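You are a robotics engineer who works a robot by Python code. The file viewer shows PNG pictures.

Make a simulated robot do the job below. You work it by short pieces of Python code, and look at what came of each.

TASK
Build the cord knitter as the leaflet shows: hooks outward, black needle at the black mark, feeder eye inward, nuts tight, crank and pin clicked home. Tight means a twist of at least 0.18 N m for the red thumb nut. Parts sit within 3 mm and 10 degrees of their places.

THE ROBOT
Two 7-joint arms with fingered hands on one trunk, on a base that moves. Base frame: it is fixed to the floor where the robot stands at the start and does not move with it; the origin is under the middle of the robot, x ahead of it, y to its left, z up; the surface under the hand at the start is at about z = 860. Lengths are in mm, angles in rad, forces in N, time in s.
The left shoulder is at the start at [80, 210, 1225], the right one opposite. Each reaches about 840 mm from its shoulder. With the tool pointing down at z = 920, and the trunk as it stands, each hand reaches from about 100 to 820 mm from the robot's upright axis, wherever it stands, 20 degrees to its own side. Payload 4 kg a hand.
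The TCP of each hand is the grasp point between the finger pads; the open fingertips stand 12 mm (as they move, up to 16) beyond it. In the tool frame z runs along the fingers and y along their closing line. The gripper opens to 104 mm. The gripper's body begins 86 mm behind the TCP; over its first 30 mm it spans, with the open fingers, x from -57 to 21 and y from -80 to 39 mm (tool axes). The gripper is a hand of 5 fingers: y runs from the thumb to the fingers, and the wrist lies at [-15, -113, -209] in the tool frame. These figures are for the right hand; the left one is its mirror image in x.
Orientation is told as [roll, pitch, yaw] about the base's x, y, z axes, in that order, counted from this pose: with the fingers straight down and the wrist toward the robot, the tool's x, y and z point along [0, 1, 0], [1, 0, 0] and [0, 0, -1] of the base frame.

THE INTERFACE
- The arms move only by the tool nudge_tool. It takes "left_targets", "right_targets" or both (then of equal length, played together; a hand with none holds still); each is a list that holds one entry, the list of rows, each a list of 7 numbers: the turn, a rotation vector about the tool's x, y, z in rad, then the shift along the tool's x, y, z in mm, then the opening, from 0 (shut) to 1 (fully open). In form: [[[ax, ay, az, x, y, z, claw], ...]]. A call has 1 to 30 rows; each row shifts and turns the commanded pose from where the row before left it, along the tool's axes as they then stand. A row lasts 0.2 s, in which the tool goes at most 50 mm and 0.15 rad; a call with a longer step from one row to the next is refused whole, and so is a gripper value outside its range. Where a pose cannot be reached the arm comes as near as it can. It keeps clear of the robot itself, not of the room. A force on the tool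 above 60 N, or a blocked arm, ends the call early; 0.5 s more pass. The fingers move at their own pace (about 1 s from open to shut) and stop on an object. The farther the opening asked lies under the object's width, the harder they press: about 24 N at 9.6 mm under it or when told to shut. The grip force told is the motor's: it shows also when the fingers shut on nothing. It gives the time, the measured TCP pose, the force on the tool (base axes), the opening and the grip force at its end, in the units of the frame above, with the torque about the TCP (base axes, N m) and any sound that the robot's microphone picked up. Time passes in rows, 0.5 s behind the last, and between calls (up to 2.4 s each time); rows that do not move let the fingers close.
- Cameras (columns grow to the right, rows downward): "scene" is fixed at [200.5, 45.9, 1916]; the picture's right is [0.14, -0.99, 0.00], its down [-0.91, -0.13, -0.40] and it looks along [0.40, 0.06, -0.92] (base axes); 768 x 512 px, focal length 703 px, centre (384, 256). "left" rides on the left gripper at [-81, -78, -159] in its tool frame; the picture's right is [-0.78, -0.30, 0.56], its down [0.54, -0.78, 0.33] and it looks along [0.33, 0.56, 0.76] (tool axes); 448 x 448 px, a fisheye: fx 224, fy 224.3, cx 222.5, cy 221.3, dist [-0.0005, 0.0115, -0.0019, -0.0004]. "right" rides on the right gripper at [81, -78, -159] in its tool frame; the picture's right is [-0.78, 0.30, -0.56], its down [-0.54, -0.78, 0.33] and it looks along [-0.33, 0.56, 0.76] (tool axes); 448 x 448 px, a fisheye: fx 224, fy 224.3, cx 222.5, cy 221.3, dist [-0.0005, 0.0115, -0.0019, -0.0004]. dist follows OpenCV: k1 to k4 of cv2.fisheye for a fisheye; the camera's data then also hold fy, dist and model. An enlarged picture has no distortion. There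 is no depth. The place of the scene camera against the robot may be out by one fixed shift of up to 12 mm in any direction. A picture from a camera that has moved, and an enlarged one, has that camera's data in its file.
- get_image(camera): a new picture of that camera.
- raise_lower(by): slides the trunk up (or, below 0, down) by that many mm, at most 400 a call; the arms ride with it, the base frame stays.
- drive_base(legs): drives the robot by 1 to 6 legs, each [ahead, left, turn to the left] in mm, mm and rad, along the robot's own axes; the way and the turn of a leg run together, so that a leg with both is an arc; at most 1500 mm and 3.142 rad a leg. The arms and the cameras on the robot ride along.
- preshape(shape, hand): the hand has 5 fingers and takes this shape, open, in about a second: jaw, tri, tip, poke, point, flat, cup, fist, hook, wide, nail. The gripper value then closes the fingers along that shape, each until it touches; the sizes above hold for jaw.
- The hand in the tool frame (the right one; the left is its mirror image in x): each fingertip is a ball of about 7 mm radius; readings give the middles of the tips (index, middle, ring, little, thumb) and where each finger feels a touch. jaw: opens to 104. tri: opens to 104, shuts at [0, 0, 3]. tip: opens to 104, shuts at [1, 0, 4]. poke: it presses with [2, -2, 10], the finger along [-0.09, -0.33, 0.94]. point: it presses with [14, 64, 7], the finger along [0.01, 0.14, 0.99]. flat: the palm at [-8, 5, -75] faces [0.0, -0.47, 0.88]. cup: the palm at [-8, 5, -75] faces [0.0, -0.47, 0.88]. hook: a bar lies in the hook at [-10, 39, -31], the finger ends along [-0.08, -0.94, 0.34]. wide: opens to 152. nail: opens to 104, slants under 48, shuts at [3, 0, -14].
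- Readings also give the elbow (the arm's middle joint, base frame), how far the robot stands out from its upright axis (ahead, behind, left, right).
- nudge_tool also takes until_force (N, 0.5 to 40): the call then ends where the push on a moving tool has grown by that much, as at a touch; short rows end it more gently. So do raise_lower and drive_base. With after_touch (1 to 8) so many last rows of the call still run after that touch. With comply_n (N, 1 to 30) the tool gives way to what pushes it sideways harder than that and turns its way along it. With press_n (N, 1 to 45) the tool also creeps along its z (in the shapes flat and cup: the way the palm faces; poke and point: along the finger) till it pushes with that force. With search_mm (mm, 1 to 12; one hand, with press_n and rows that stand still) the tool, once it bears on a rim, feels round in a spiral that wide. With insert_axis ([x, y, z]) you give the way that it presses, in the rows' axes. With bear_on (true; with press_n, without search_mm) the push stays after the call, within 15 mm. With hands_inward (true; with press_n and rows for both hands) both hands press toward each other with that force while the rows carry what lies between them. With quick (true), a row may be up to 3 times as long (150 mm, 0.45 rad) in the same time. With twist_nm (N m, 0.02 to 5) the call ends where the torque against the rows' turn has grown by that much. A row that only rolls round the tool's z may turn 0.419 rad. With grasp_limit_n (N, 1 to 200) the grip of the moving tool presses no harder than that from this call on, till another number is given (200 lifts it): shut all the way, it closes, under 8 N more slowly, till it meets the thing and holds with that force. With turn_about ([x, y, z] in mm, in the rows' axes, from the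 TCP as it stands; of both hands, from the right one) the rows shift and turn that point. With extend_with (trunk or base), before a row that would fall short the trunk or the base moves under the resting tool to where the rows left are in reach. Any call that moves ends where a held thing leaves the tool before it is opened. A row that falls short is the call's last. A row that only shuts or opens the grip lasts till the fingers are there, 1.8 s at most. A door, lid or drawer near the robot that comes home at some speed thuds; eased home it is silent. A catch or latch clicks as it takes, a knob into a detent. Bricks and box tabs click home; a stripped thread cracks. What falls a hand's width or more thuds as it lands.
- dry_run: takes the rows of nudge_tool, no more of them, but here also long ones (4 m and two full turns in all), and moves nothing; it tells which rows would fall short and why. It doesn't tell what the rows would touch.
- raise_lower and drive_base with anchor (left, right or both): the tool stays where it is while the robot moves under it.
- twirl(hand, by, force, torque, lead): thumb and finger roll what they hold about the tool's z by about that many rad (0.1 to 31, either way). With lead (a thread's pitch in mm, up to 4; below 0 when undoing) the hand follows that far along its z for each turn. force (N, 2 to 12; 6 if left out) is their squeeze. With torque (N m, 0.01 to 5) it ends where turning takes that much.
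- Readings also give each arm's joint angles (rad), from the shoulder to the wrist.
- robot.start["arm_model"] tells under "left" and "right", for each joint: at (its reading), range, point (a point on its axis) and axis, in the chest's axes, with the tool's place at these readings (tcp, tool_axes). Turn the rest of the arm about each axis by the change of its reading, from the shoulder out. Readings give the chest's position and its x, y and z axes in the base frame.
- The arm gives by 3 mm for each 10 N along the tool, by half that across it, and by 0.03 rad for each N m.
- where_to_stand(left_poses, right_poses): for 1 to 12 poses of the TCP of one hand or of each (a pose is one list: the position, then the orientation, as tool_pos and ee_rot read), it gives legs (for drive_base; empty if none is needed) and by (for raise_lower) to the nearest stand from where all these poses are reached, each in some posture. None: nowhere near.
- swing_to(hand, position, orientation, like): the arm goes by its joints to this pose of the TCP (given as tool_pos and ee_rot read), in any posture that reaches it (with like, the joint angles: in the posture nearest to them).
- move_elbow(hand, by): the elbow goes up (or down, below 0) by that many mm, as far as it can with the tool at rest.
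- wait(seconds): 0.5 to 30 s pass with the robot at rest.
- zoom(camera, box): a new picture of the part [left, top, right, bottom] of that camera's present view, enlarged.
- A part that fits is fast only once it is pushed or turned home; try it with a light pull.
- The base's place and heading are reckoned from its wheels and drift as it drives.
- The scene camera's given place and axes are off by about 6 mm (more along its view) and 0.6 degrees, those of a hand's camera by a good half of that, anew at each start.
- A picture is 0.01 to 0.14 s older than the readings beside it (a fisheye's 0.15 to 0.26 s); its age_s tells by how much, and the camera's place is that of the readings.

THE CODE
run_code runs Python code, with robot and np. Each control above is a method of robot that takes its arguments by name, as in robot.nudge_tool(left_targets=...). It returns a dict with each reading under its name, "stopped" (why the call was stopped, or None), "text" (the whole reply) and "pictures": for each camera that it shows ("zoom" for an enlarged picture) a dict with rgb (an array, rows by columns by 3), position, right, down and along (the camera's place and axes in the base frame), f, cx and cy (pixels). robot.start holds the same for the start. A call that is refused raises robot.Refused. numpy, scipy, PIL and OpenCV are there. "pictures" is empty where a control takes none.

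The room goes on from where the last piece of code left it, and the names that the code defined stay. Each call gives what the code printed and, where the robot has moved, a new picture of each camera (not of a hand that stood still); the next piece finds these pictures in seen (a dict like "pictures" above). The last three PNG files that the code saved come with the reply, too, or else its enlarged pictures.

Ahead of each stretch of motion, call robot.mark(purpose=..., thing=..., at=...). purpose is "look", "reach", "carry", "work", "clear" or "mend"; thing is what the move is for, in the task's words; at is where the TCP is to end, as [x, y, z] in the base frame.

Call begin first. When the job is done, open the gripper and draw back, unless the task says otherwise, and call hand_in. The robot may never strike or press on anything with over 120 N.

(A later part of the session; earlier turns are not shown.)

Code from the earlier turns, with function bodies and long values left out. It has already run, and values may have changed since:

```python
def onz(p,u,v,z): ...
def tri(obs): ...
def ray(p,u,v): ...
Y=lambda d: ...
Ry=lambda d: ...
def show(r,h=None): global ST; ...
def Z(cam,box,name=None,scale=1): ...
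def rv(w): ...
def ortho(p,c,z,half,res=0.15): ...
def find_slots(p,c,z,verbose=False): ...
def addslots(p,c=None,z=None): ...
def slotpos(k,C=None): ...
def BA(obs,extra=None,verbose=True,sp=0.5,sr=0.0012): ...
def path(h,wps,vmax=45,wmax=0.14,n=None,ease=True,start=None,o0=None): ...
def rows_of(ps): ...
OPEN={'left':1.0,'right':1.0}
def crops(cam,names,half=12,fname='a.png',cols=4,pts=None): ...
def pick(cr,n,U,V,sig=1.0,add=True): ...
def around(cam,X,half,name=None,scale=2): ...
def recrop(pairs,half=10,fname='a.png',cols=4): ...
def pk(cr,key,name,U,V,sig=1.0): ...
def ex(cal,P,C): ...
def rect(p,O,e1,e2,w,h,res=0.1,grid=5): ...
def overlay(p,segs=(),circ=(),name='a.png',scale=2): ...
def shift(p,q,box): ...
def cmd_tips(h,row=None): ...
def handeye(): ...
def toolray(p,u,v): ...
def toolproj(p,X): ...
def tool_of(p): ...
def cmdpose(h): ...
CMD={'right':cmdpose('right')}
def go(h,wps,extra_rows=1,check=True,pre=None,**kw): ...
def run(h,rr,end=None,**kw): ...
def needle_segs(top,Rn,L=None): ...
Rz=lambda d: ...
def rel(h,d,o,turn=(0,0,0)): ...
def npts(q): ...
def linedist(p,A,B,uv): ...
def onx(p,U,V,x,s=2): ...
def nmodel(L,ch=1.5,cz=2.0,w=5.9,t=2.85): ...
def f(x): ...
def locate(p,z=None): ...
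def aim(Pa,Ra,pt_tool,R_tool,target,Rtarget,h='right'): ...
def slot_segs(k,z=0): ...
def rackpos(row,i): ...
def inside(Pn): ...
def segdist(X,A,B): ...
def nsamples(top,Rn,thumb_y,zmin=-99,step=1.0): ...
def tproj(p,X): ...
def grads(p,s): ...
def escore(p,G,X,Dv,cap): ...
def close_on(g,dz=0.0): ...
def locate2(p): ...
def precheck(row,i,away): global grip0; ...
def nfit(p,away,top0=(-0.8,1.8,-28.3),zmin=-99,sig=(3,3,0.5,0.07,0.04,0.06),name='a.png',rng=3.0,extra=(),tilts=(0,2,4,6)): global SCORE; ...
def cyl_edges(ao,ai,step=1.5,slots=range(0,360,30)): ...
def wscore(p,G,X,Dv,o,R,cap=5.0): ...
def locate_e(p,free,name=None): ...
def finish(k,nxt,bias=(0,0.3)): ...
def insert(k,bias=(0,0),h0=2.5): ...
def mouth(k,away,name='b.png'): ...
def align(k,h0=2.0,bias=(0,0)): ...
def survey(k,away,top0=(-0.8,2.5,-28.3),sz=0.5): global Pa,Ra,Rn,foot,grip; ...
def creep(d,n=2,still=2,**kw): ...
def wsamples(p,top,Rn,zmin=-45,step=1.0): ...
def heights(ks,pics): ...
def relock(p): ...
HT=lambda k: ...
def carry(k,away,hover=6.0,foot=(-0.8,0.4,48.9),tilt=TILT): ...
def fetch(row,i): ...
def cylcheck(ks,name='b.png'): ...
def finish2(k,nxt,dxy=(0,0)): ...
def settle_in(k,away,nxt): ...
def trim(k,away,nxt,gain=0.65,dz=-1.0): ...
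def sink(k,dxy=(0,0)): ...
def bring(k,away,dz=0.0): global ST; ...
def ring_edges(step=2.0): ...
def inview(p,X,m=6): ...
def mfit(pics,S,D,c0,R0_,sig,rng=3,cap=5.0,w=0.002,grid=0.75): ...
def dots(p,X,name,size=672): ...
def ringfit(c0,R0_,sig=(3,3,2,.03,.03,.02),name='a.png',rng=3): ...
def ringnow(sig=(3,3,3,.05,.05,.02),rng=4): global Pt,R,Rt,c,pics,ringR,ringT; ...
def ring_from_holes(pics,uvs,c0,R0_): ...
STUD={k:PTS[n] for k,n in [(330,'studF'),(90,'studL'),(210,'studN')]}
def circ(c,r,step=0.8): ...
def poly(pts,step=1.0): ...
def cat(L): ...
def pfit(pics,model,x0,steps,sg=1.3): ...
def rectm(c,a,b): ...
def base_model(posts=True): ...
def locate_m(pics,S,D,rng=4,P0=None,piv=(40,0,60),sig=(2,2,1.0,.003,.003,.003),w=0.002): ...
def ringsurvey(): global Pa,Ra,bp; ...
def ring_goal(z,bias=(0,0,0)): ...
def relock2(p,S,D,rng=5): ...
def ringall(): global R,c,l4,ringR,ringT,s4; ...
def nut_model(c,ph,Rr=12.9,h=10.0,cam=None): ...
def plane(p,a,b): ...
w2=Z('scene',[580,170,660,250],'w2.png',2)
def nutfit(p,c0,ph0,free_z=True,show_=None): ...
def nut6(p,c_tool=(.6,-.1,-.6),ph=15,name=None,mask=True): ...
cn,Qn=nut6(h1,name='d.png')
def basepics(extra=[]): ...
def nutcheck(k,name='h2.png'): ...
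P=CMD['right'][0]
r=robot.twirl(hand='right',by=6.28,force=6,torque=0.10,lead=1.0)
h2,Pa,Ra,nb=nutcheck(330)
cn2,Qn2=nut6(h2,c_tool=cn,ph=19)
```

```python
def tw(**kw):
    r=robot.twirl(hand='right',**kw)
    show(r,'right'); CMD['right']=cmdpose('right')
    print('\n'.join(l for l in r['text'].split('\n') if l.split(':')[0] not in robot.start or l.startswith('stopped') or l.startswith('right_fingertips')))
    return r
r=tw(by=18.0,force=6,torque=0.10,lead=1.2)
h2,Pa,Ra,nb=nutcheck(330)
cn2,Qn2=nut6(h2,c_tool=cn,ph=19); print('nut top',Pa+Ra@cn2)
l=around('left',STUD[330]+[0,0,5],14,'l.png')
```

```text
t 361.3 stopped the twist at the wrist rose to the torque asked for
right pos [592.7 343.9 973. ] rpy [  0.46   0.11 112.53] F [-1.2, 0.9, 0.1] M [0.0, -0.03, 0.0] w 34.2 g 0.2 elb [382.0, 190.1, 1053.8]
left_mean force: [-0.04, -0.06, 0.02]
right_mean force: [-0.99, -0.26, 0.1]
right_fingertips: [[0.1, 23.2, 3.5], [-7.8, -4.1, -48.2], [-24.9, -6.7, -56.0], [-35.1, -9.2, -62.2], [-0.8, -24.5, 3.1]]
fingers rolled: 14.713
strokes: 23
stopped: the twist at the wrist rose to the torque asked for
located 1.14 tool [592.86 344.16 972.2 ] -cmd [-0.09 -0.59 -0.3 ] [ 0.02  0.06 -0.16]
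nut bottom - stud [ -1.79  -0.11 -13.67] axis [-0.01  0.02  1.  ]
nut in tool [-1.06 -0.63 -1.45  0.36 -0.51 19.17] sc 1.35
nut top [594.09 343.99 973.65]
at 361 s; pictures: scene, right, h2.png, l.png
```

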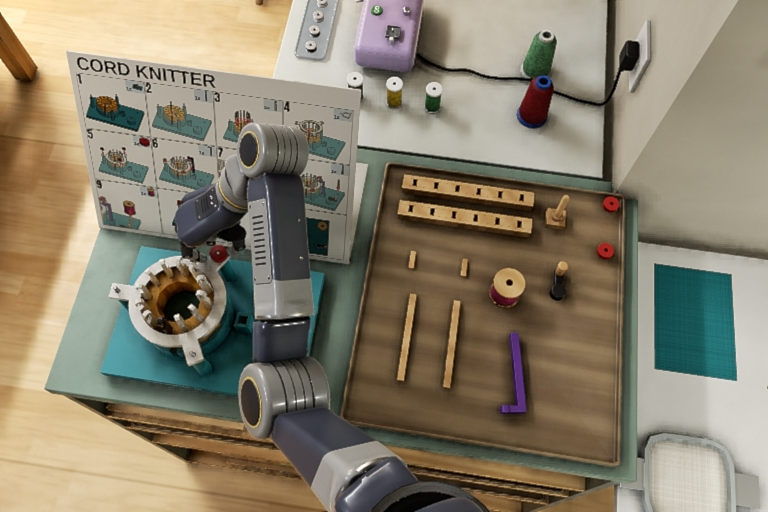

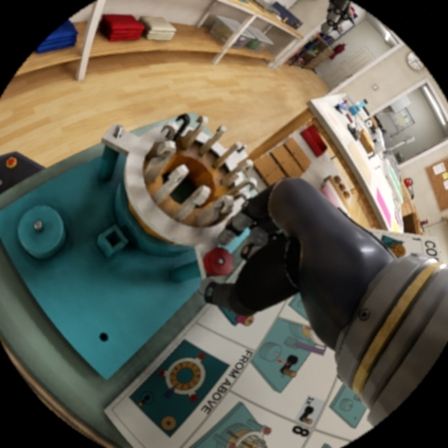

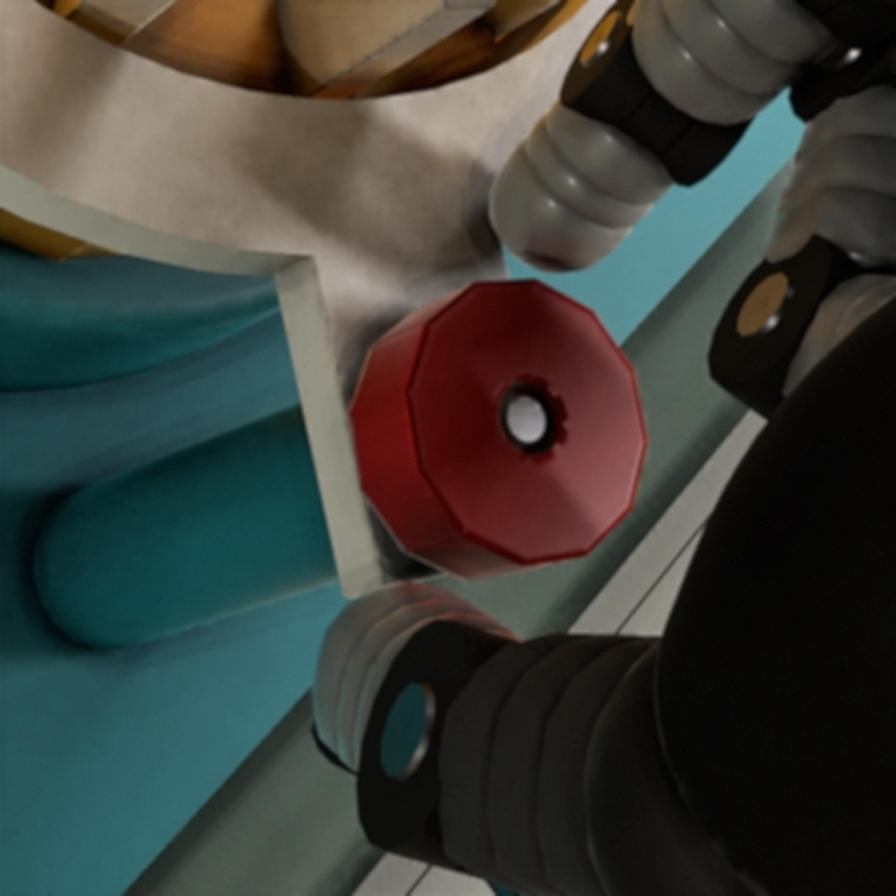

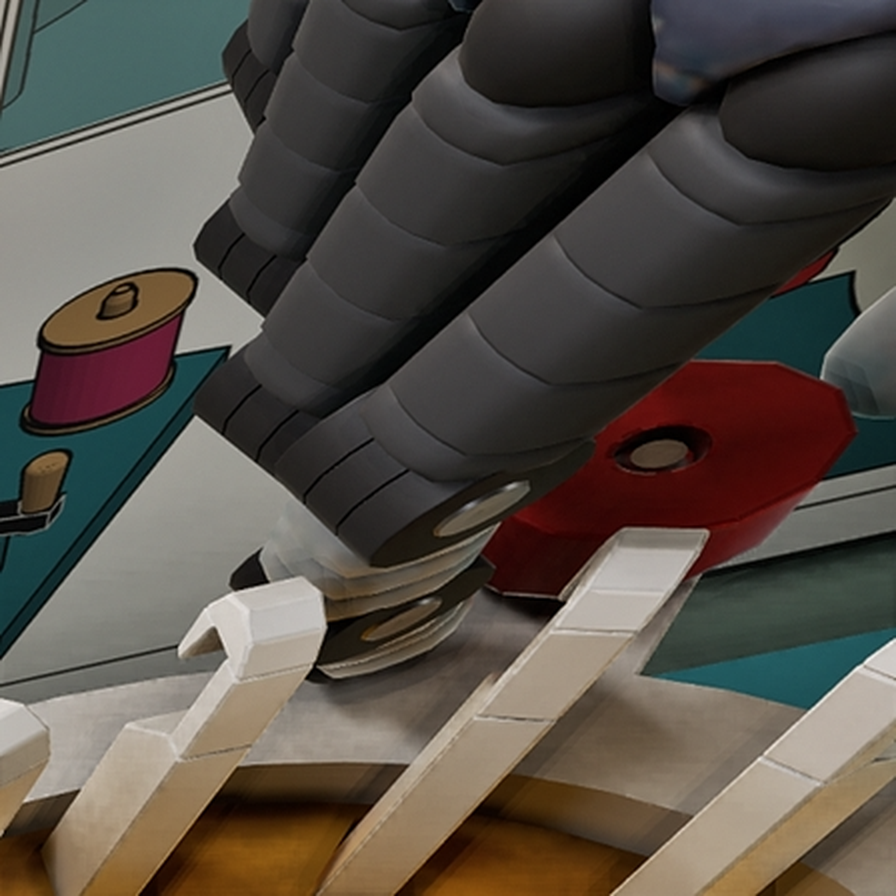

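```python
OPEN['right']=0.33
C0,Rc=CMD['right']
d=Rc@np.array([-1.0,0,0])+[0,0,.5]
rows=[rel('right',d,.30),rel('right',(0,0,0),0.0)]+[rel('right',(0,0,0),0.0)]*3
r=run('right',rows,end=(C0+d,Rc),grasp_limit_n=15)
h3=around('right',CMD['right'][0]+CMD['right'][1]@np.array([0,0,12]),44,'h3.png')
cn3,Qn3=nut6(h3,c_tool=cn,ph=19)
```

```text
t 363.2 stopped None
right pos [594.3 344.5 974.2] rpy [  0.46   0.23 112.53] F [-0.8, -0.8, -0.2] M [-0.01, -0.03, 0.01] w 24.8 g 10.0 elb [382.9, 188.9, 1055.9]
 rows 5 cmd [593.87 345.13 972.99] meas-cmd [ 0.43 -0.63  1.21] [-0.2   0.02 -0.08] tips [1.9, 17.2, 2.5] [1.1, -18.9, 2.7]
  > right_mean force: [-0.44, 0.13, 0.11]
  > right_touch: [[-0.4, 12.0, 3.0], -, -, -, [-0.9, -14.3, 1.5]]
nut in tool [-0.09 -0.35 -1.71  5.06 -0.61 17.86] sc 1.18
at 363 s; pictures: scene, right, h3.png
```

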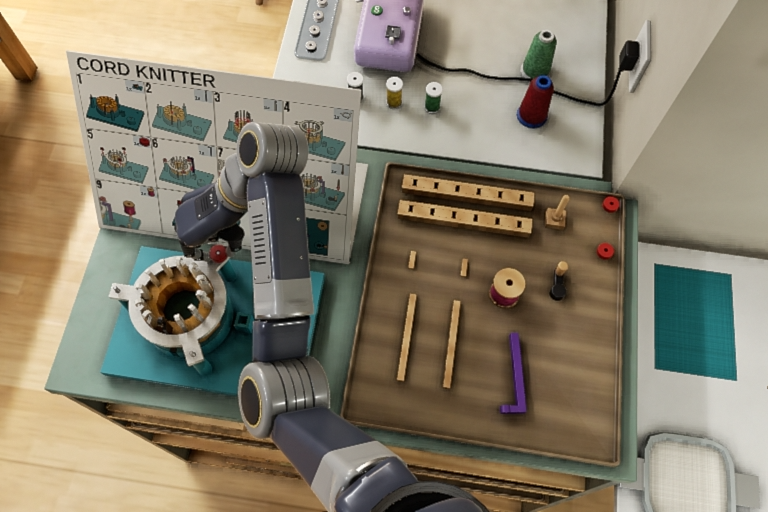

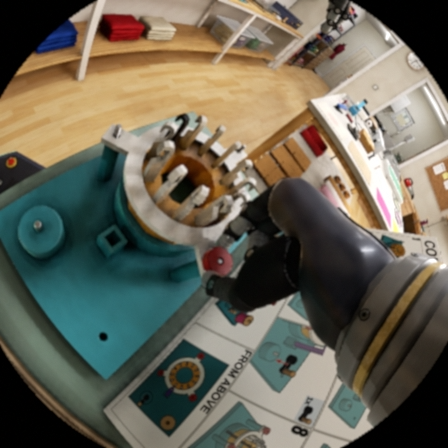

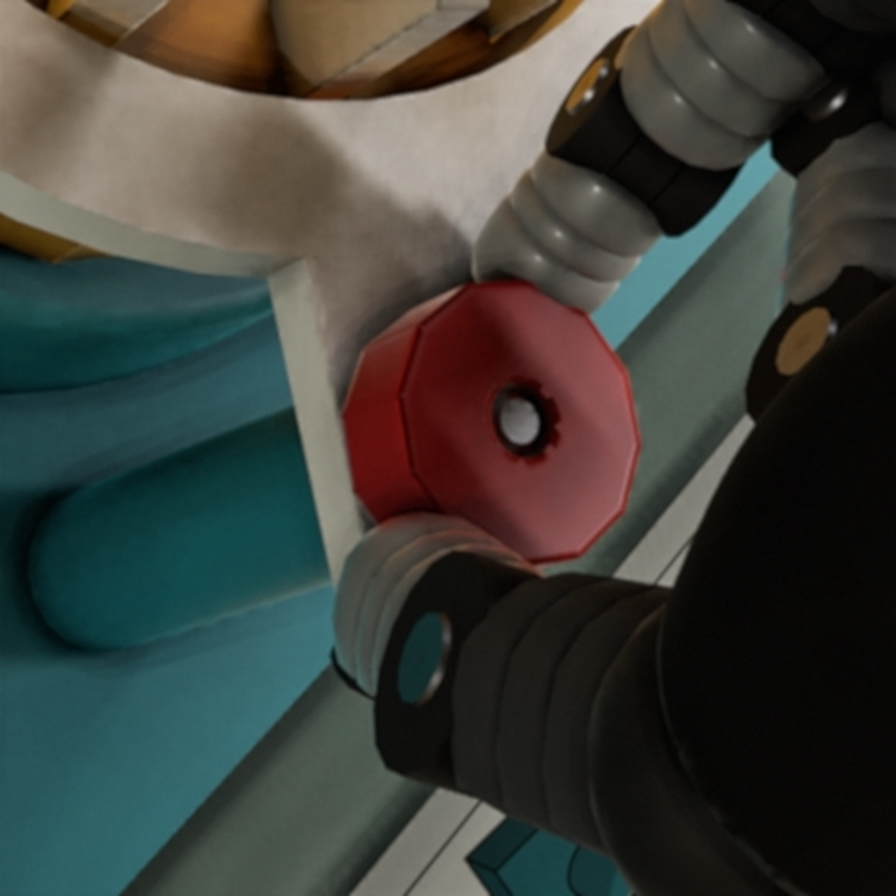

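```python
r=run('right',[[0,0,0.04,0,0,0,0]]*25,twist_nm=0.23)
h3=around('right',CMD['right'][0]+CMD['right'][1]@np.array([0,0,12]),44,'h3.png')
cn3,Qn3=nut6(h3,c_tool=cn,ph=19)
```

```text
t 368.3 stopped stopped in row 17 (right hand): the torque grew by the amount asked; the commanded pose is now the measured one
right pos [594.9 344.4 972.9] rpy [ 0.52  0.29 76.43] F [1.2, 0.3, -0.5] M [0.03, 0.04, 0.23] w 20.3 g 15.2 elb [332.8, 197.6, 1022.9]
 rows 25 cmd [594.5  345.15 973.  ] meas-cmd [ 0.4  -0.75 -0.1 ] [0.02 0.1  0.26] tips [1.3, 15.8, 4.2] [-2.0, -18.5, 1.7]
  > right_touch: [[0.4, 11.3, 3.7], -, -, -, [-0.3, -12.5, 1.7]]
  > stopped in row 17 (right hand): the torque grew by the amount asked; the commanded pose is now the measured one
nut in tool [-0.05 -0.12 -0.87  2.86  1.29 18.05] sc 1.21
at 368 s; pictures: scene, right, h3.png
```

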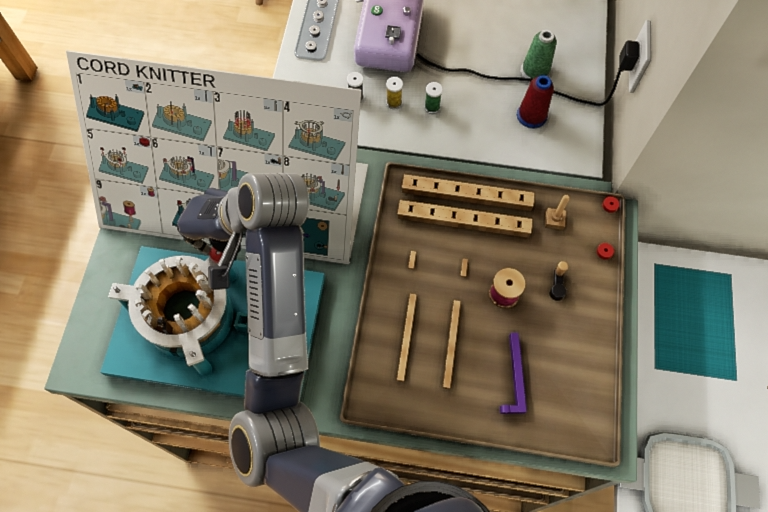

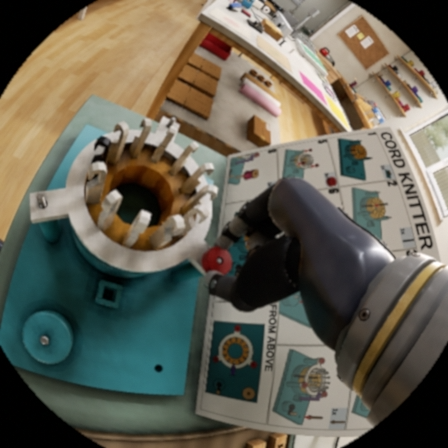

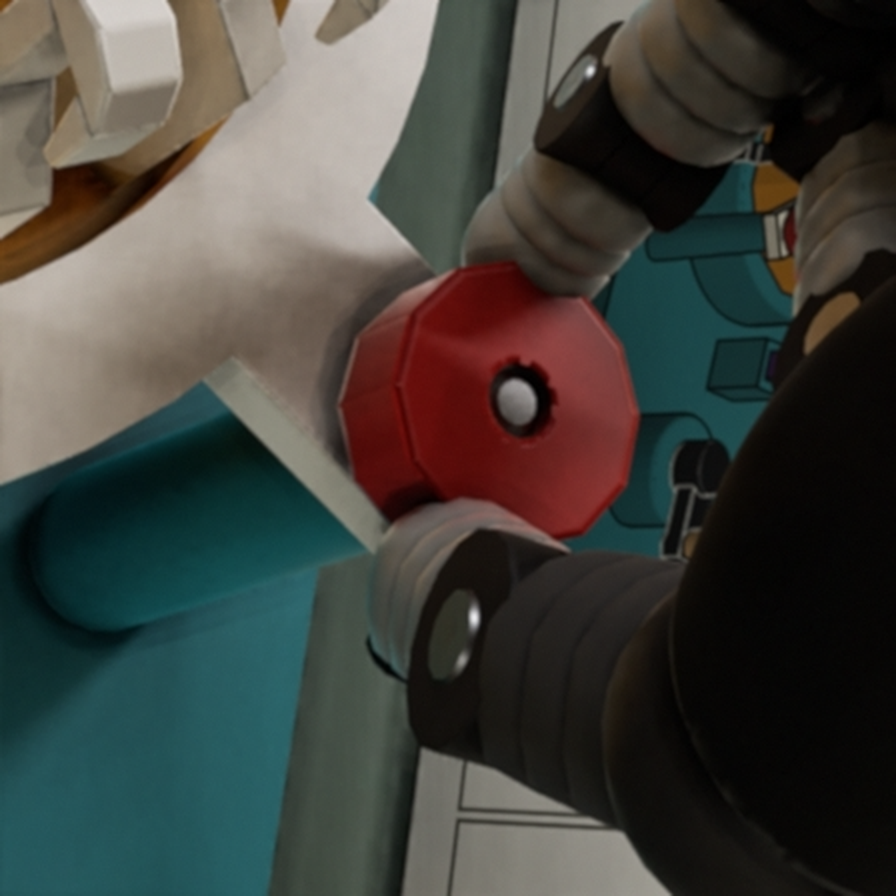

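```python
r=run('right',[[0,0,0.04,0,0,0,0]]*4+[[0,0,0,0,0,0,0]]*2,twist_nm=0.12)
print([l for l in r['text'].split('\n') if 'mean' in l or 'sound' in l or 'moment' in l])
h3=around('right',CMD['right'][0]+CMD['right'][1]@np.array([0,0,12]),44)
cn3,Qn3=nut6(h3,c_tool=cn,ph=19)
```

```text
t 369.6 stopped None
right pos [594.7 344.5 973. ] rpy [ 0.63  0.4  67.44] F [2.1, -0.3, 0.2] M [0.01, -0.02, 0.27] w 20.3 g 15.0 elb [319.0, 196.1, 1016.2]
 rows 6 cmd [594.3  345.25 973.  ] meas-cmd [ 0.4  -0.75  0.  ] [0.03 0.27 0.43] tips [1.3, 15.5, 3.8] [-2.0, -18.5, 1.7]
  > right_mean force: [1.39, -0.49, -0.11]
  > right_touch: [[0.6, 12.1, 3.8], -, -, -, [0.7, -12.5, 2.3]]
['left_mean force: [-0.23, -0.04, -0.6]', 'left_moment: [0.0, 0.01, 0.01]', 'right_mean force: [1.39, -0.49, -0.11]', 'right_moment: [0.01, -0.02, 0.27]']
nut in tool [ 0.24 -0.89 -1.04  0.22 -0.81 24.99] sc 1.39
at 370 s; pictures: scene, right, 887_zoom.png
```

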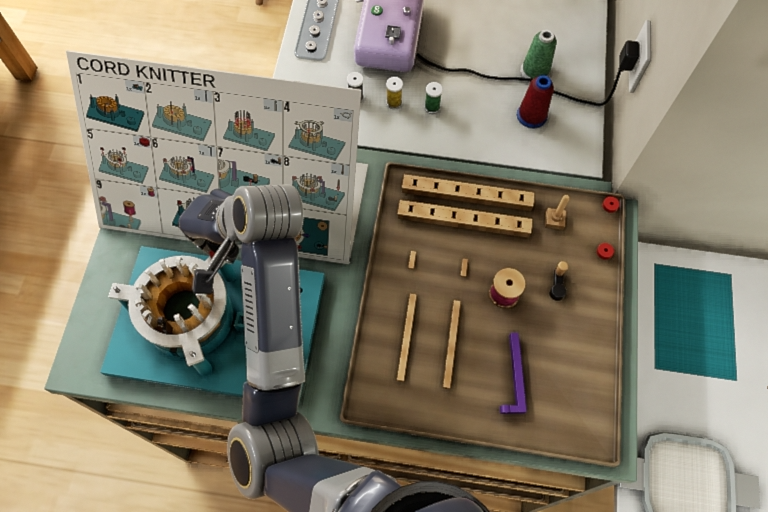

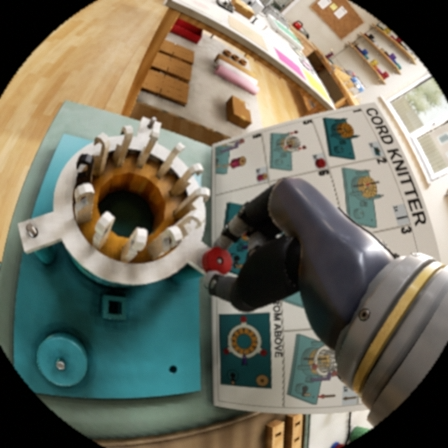

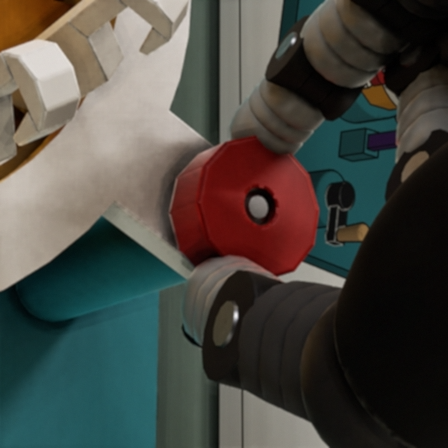

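```python
C0,Rc=CMD['right']
robot.mark(purpose='clear',thing='red thumb nut',at=[float(C0[0]),float(C0[1]),1015.])
r=go('right',[(C0+[0,0,18],Rc,.36),(C0+[8,-14,48],Rc,.36)],pre=[.30,.36],extra_rows=0,ease=False) if False else None
```

```text
at 370 s; pictures: none, as the robot has not moved
```

```python
r=go('right',[(C0+[3,-3,30],Rc,.36)],pre=[.30,.36],extra_rows=0,n=2,ease=False)
N2=np.array([733.5,-244.9,879.3]); R=Y(8.3)
P=N2-R@np.array([0.2,-.7,0]); P[2]=897
robot.mark(purpose='reach',thing='red thumb nut',at=[float(P[0]),float(P[1]),878.5])
r=go('right',[(np.array([612,270,1035.]),Y(58),.38),(np.array([700,-170,1015.]),Y(14),.40),(P+[-3,3,50],R,.40),(P,R,.40)],extra_rows=3)
m1=around('right',N2,36,'m1.png')
x=nutfit(m1,N2,23.3)
w1=around('right',(830,-256,880),40,'w1.png')
```

```text
t 371.7 stopped None
right pos [ 597.4  341.1 1003. ] rpy [ 0.46  0.4  66.98] F [0.5, 0.3, 0.6] M [0.0, 0.01, -0.04] w 35.7 g 0.0 elb [332.0, 203.2, 1030.4]
 rows 4 cmd [ 597.3   342.25 1003.  ] meas-cmd [ 0.1  -1.15  0.  ] [-0.03  0.11 -0.03] tips [-0.7, 26.9, 4.2] [-0.1, -26.1, 2.8]
t 376.9 stopped None
right pos [ 734.4 -244.6  896.7] rpy [ 0.11 -0.11  8.48] F [-0.3, -0.4, -0.4] M [0.01, 0.02, -0.01] w 40.5 g 0.1 elb [468.2, -22.7, 1056.5]
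 rows 21 cmd [ 734.22 -245.    897.  ] meas-cmd [ 0.18  0.4  -0.3 ] [ 0.13 -0.1   0.18] tips [0.2, 28.4, 3.8] [0.3, -28.4, 2.6]
  > right_mean force: [0.02, -0.47, 0.09]
nut [ 732.75 -244.8   880.2    23.21] sc 1.38 tool [ 0.24 -1.28 15.58] P [ 734.06 -244.93  895.78]
at 377 s; pictures: scene, right, m1.png, w1.png
```

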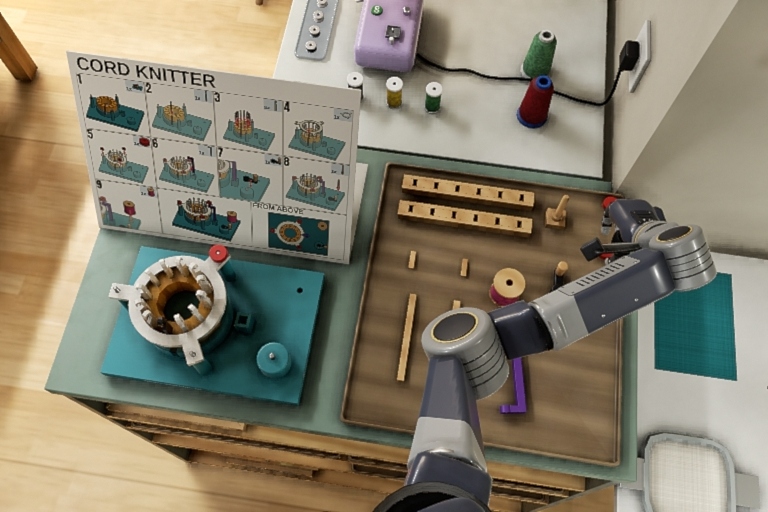

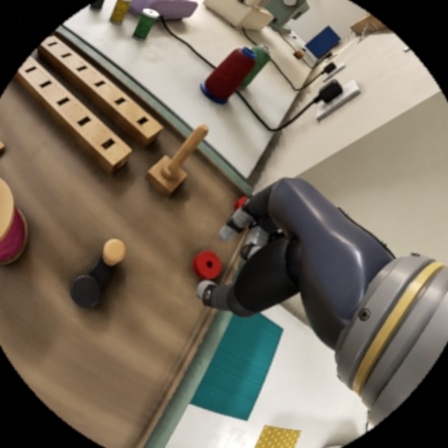

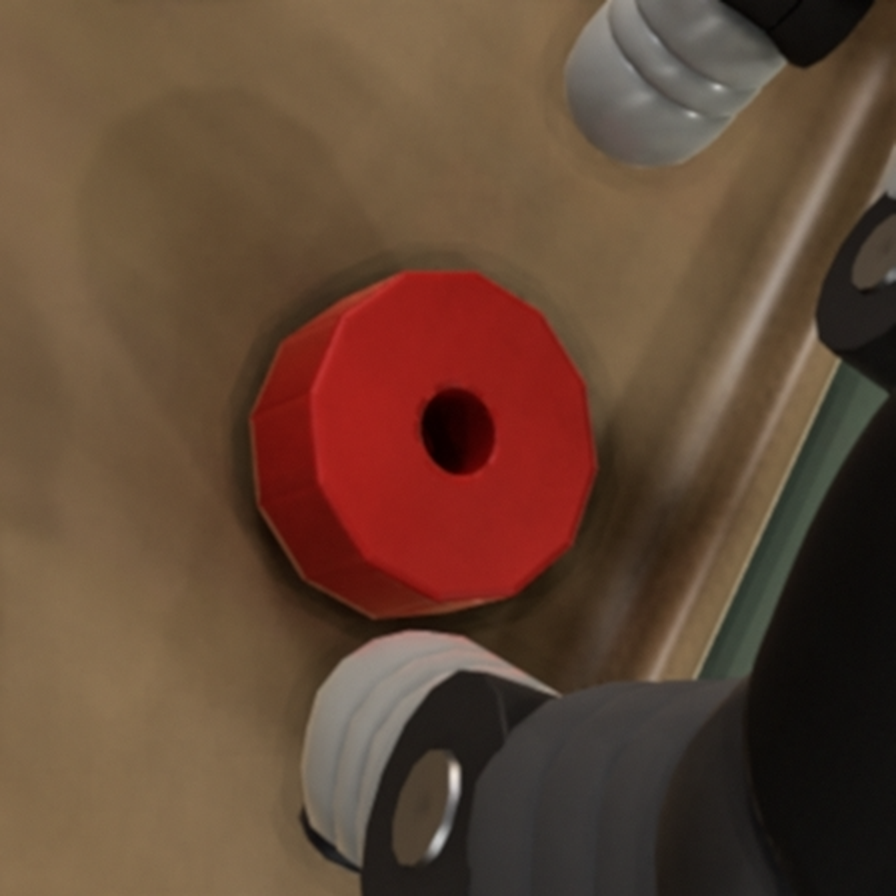

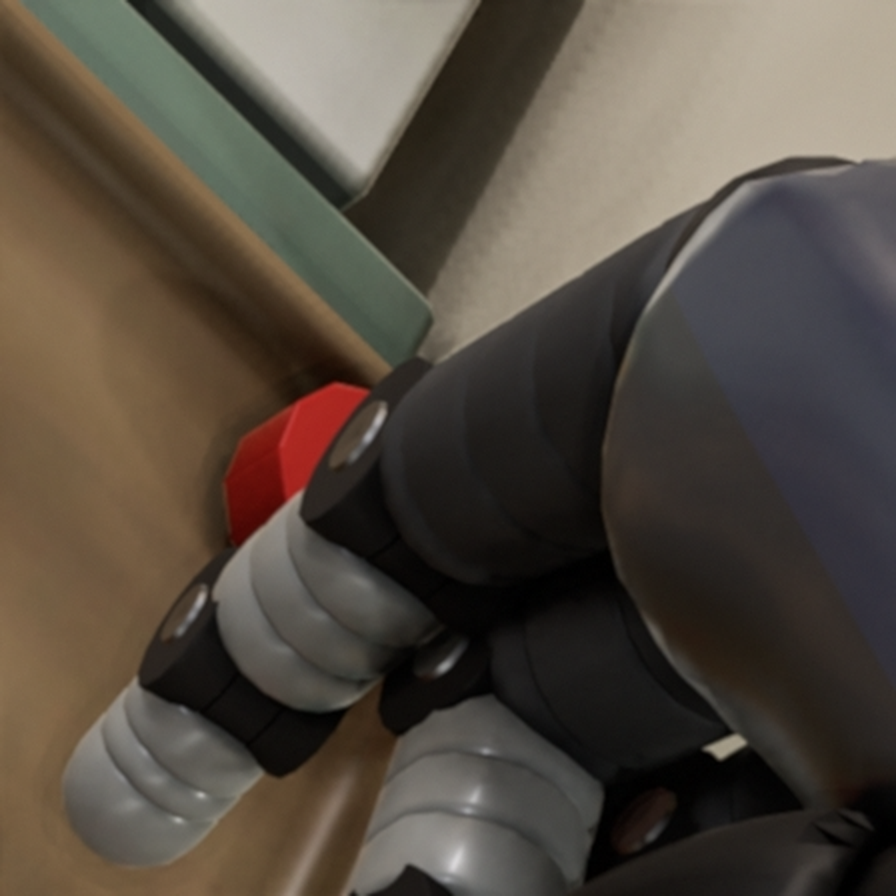

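```python
pPin=around('right',(780,-162,905),48,'pPin.png')
pCr=around('right',(668,-171,890),48,'pCr.png')
pW=Z('right',[250,110,350,210],'pW.png',2)
pRim=around('right',(640,-272,875),48)
pSp=around('right',(638,-90,890),48)
sCr=around('scene',(668,-171,890),28); sPin=around('scene',(780,-162,905),28); sFe=around('scene',(510,-110,872),50)
```

```text
at 377 s; pictures: pPin.png, pCr.png, pW.png
```

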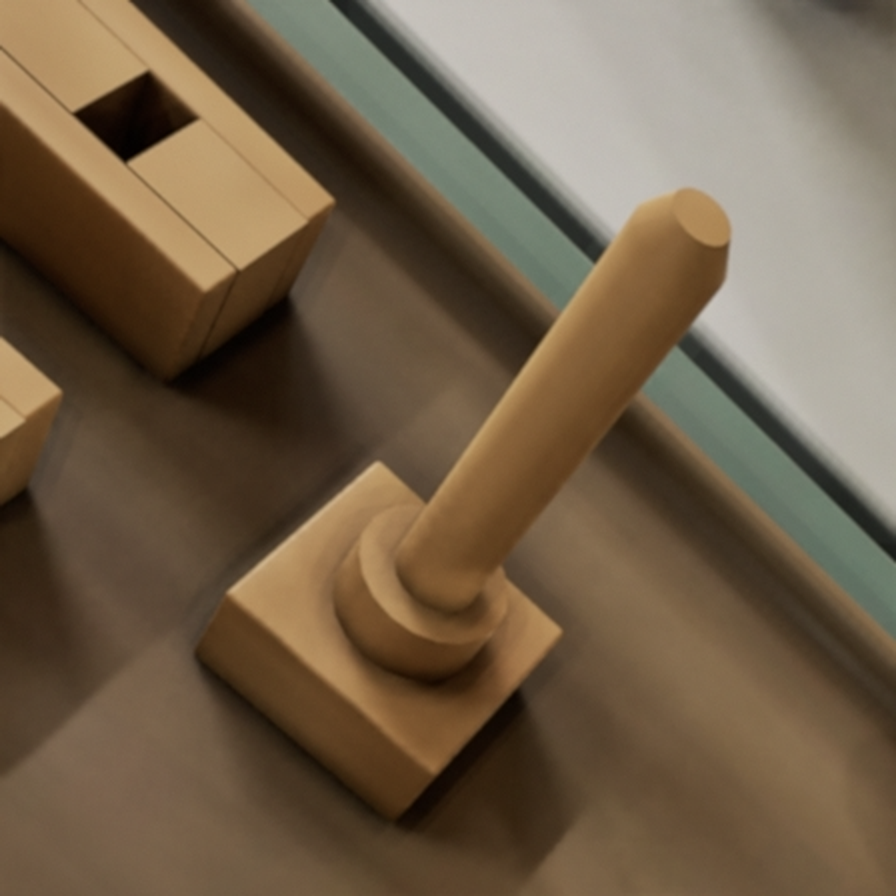

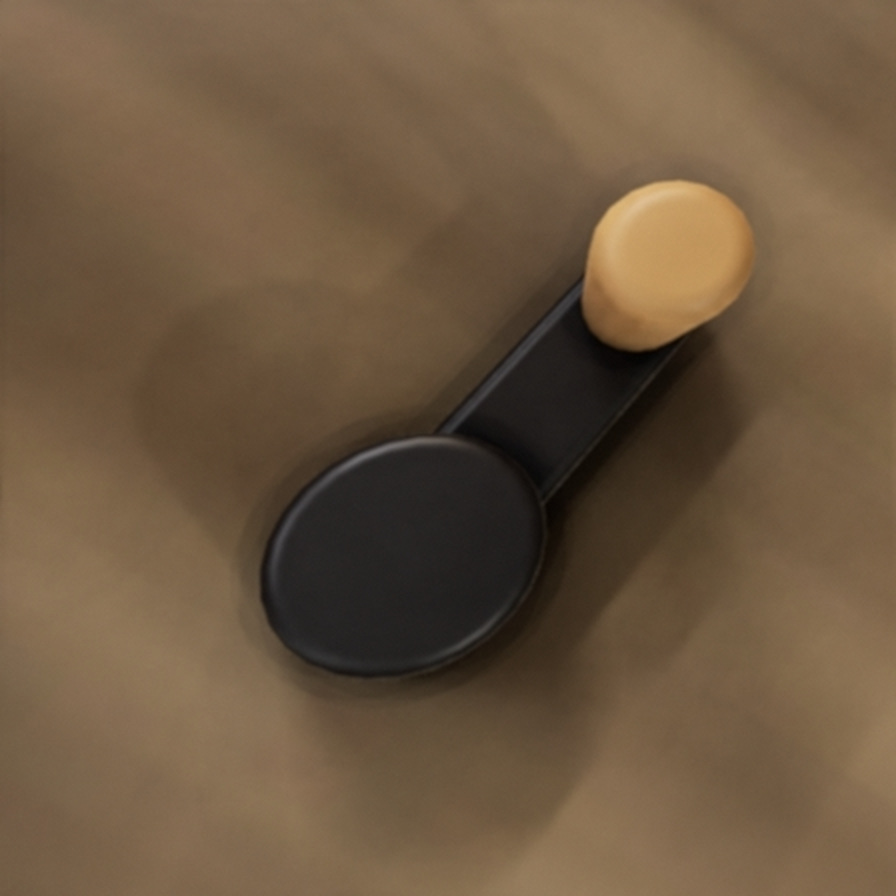

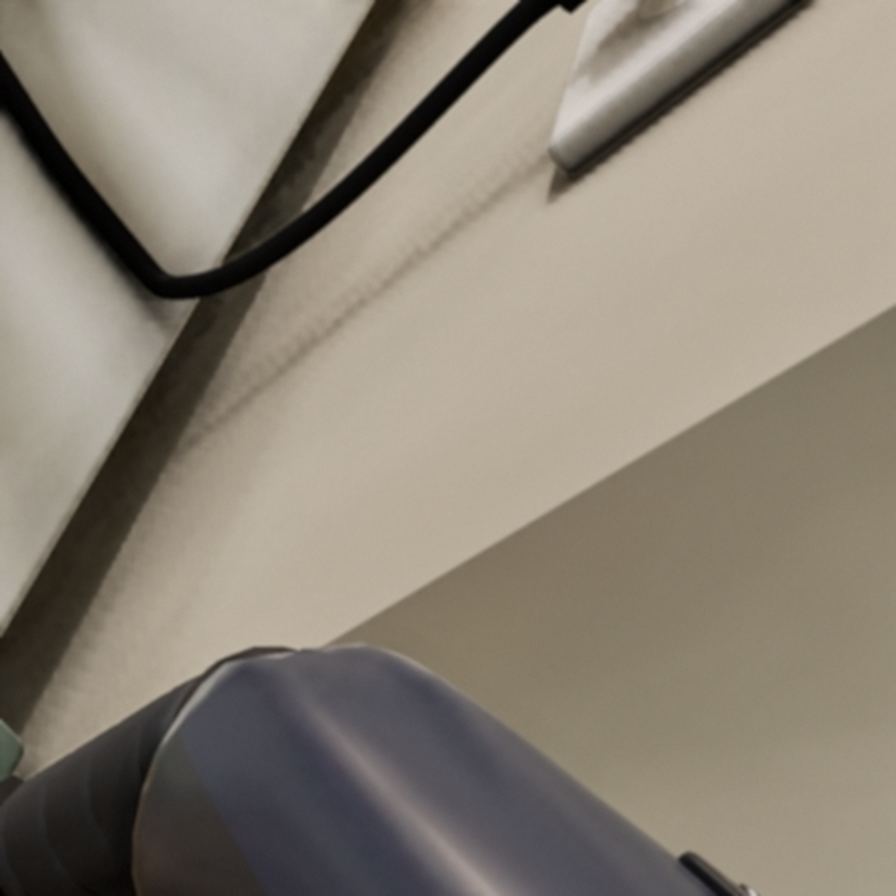

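```python
def vplane(p,pts):
    o=None; ds=[]
    for u,v in pts:
        o,d=ray(p,u/2,v/2); ds.append(d); print('   az',np.degrees(np.arctan2(d[1],d[0])))
    d=np.mean([x[:2]/np.linalg.norm(x[:2]) for x in ds],0); return o[:2],d
o1,d1=vplane(pW,[(325,644),(896,304)]); o2,d2=vplane(w2,[(708,298),(895,0)])
t=np.linalg.solve(np.c_[d1,-d2],o2-o1); print('wall corner',o1+t[0]*d1,o1,o2)
# table corner (seen in w1 at (432,308) and w2 at (662,165))
print('table corner',tri([(w1,432/2,310/2),(w2,661/2,163/2)]))
print('notch',onz(w2,997/2,388/2,860),onz(w2,840/2,371/2,860),onz(w2,665/2,290/2,860))
C0,Rc=CMD['right']; d=Rc@np.array([0,-.5,0])+[0,0,-16.3]
r=go('right',[(C0+d,Rc,.35)],extra_rows=1,n=5)
r=run('right',[rel('right',(0,0,0),0.0)]*3,end=CMD['right'],grasp_limit_n=6)
m3=around('right',N2,36,'m3.png')
cn,Qn=nut6(m3)
```

```text
az -22.31816157824937
   az -22.34404267140079
   az -25.76407546438969
   az -25.760233001878476
wall corner [ 848.99 -261.31] [ 644.05 -177.12] [212.14  46.04]
table corner (array([ 875.19, -257.52,  856.96]), array([0.14, 0.14]))
notch [ 845.51 -301.78  860.  ] [ 844.87 -281.05  860.  ] [ 853.68 -257.71  860.  ]
t 378.2 stopped None
right pos [ 734.  -244.4  881.2] rpy [ 0.11 -0.11  8.37] F [0.4, 0.2, 0.6] M [-0.02, -0.02, 0.03] w 37.8 g 0.1 elb [466.0, -24.6, 1054.6]
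 rows 6 cmd [ 733.73 -245.07  880.7 ] meas-cmd [0.27 0.67 0.5 ] [ 0.13 -0.1   0.07] tips [0.4, 25.1, 4.7] [0.0, -25.8, 2.7]
t 380.1 stopped None
right pos [ 734.  -244.4  881.3] rpy [ 0.11 -0.11  8.48] F [0.2, 0.8, 0.6] M [0.0, 0.01, 0.03] w 25.2 g 3.0 elb [466.0, -24.6, 1054.6]
 rows 3 cmd [ 733.73 -245.07  880.7 ] meas-cmd [0.27 0.67 0.6 ] [ 0.13 -0.1   0.18] tips [0.2, 18.9, 5.0] [0.2, -19.7, 2.4]
  > right_mean force: [-0.03, 0.21, 0.1]
  > right_touch: [[-1.6, 13.2, 4.1], -, -, -, [-1.0, -12.7, 2.0]]
nut in tool [-1.17 -0.05  1.09  0.33 -0.63 17.5 ] sc 1.22
at 380 s; pictures: scene, right, m3.png
```

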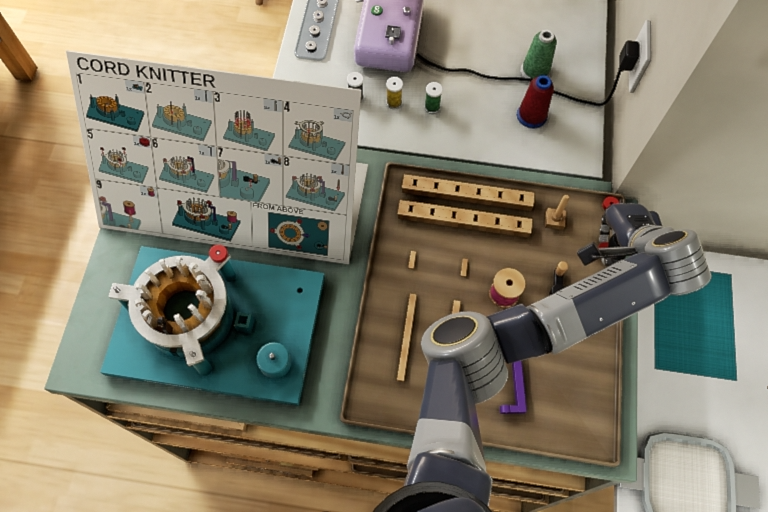

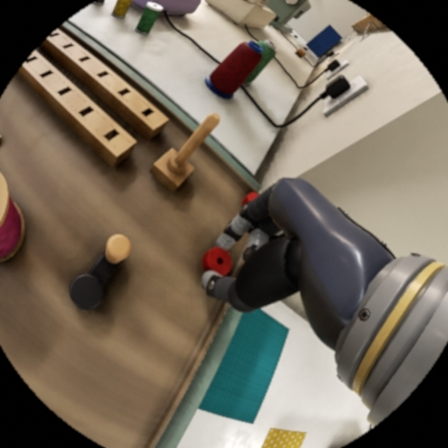

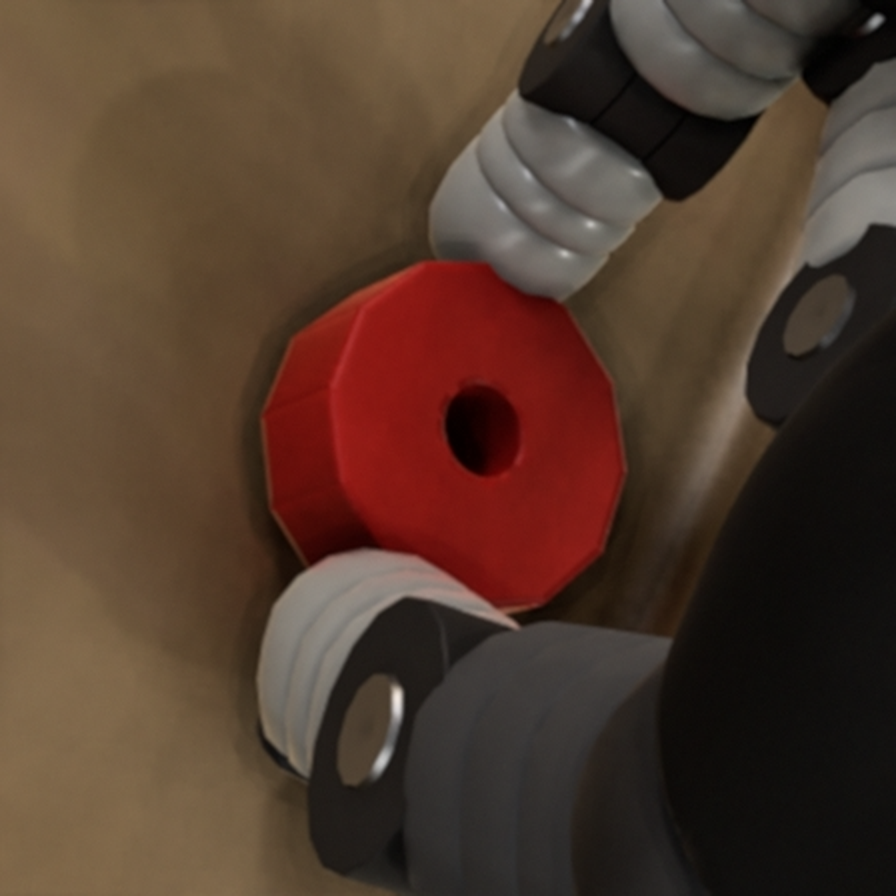

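```python
C0,Rc=CMD['right']; d=Rc@np.array([-.9,0,0])+[0,0,-1.9]
rows=[rel('right',(0,0,0),.29),rel('right',d,.29),rel('right',(0,0,0),.29)]+[rel('right',(0,0,0),0.0)]*5
r=run('right',rows,end=(C0+d,Rc),grasp_limit_n=6)
m3=around('right',N2,36,'m3.png')
cn,Qn=nut6(m3)
```

```text
t 382.9 stopped None
right pos [ 734.  -246.5  878.7] rpy [ 0.11 -0.11  8.48] F [-0.7, 0.3, 1.0] M [0.02, 0.02, -0.03] w 21.3 g 4.2 elb [464.1, -26.1, 1051.2]
 rows 8 cmd [ 733.86 -245.96  878.8 ] meas-cmd [ 0.14 -0.54 -0.1 ] [ 0.13 -0.1   0.18] tips [-0.1, 17.5, 5.1] [-0.8, -19.0, 2.7]
  > right_mean force: [-0.09, 0.04, 0.01]
  > right_touch: [[-1.6, 12.8, 4.2], -, -, -, [-1.2, -13.6, 3.2]]
nut in tool [-0.76 -0.14 -1.47  0.58 -0.85 17.57] sc 1.16
at 383 s; pictures: scene, right, m3.png
```

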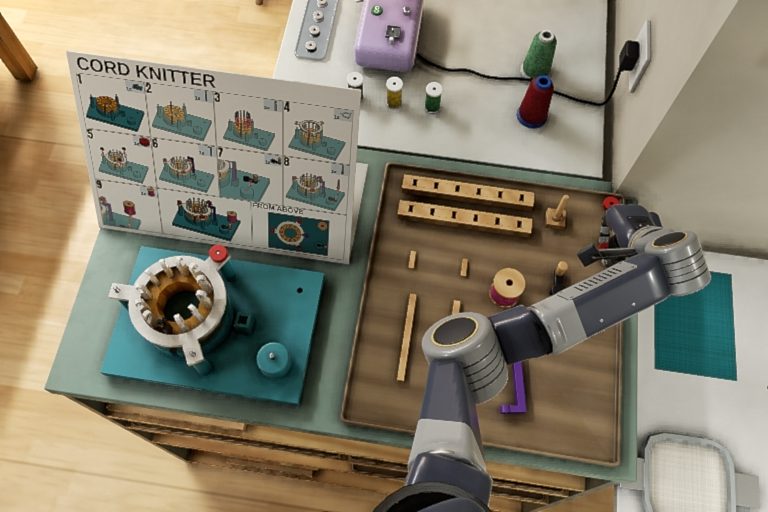

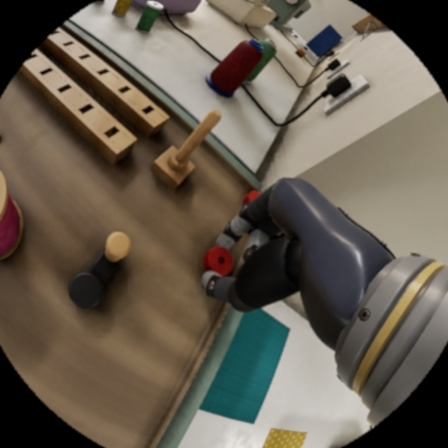

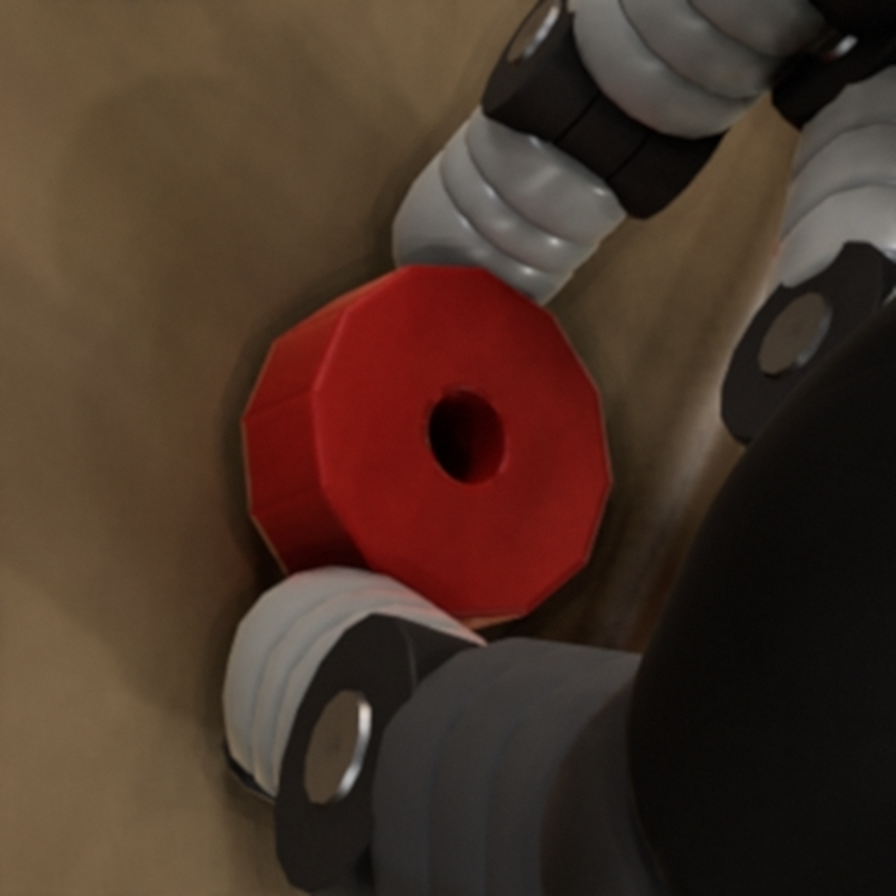

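```python
C0,Rc=CMD['right']; R=Y(38)
Pt=STUD[90]-R@np.array([cn[0],cn[1],0]); Pt[2]=1003
robot.mark(purpose='carry',thing='red thumb nut',at=[float(Pt[0]),float(Pt[1]),976.])
r=go('right',[(C0+[0,0,25],Rc,0),(np.array([705,-170,1000.]),Y(12),0),(np.array([590,220,1052.]),Y(28),0),(Pt+[6,-22,44],R,0),(Pt+[0,0,18],R,0),(Pt,R,0)],extra_rows=3,pre=[0])
h1=around('right',(Pt+R@np.array([0,0,12])),44,'h1.png')
cn,Qn=nut6(h1,c_tool=cn,ph=18)
h2,Pa,Ra,nb=nutcheck(90,None)
l=around('left',STUD[90]+[0,0,35],45,'l.png')
```

```text
t 388.8 stopped None
right pos [ 516.7  476.9 1003.2] rpy [ 0.11  0.17 38.04] F [0.4, 0.1, 0.8] M [-0.02, -0.02, -0.03] w 23.0 g 2.9 elb [247.3, 239.4, 1037.9]
 rows 26 cmd [ 518.35  477.25 1003.  ] meas-cmd [-1.65 -0.35  0.2 ] [-0.02  0.21  0.04] tips [-0.1, 17.5, 5.1] [-0.8, -19.0, 2.7]
  > right_mean force: [-0.05, -0.24, -0.08]
  > right_touch: [[-1.5, 13.5, 3.8], -, -, -, [-2.5, -12.7, 2.6]]
nut in tool [-1.7  -0.01 -1.86  1.12  0.1  17.37] sc 1.52
located 1.18 tool [ 515.57  477.01 1003.22] -cmd [-2.79 -0.24  0.22] [0.21 0.11 0.1 ]
nut bottom - stud [-2.36 -1.   18.28] axis [0.02 0.01 1.  ]
at 389 s; pictures: scene, right, h1.png, l.png
```

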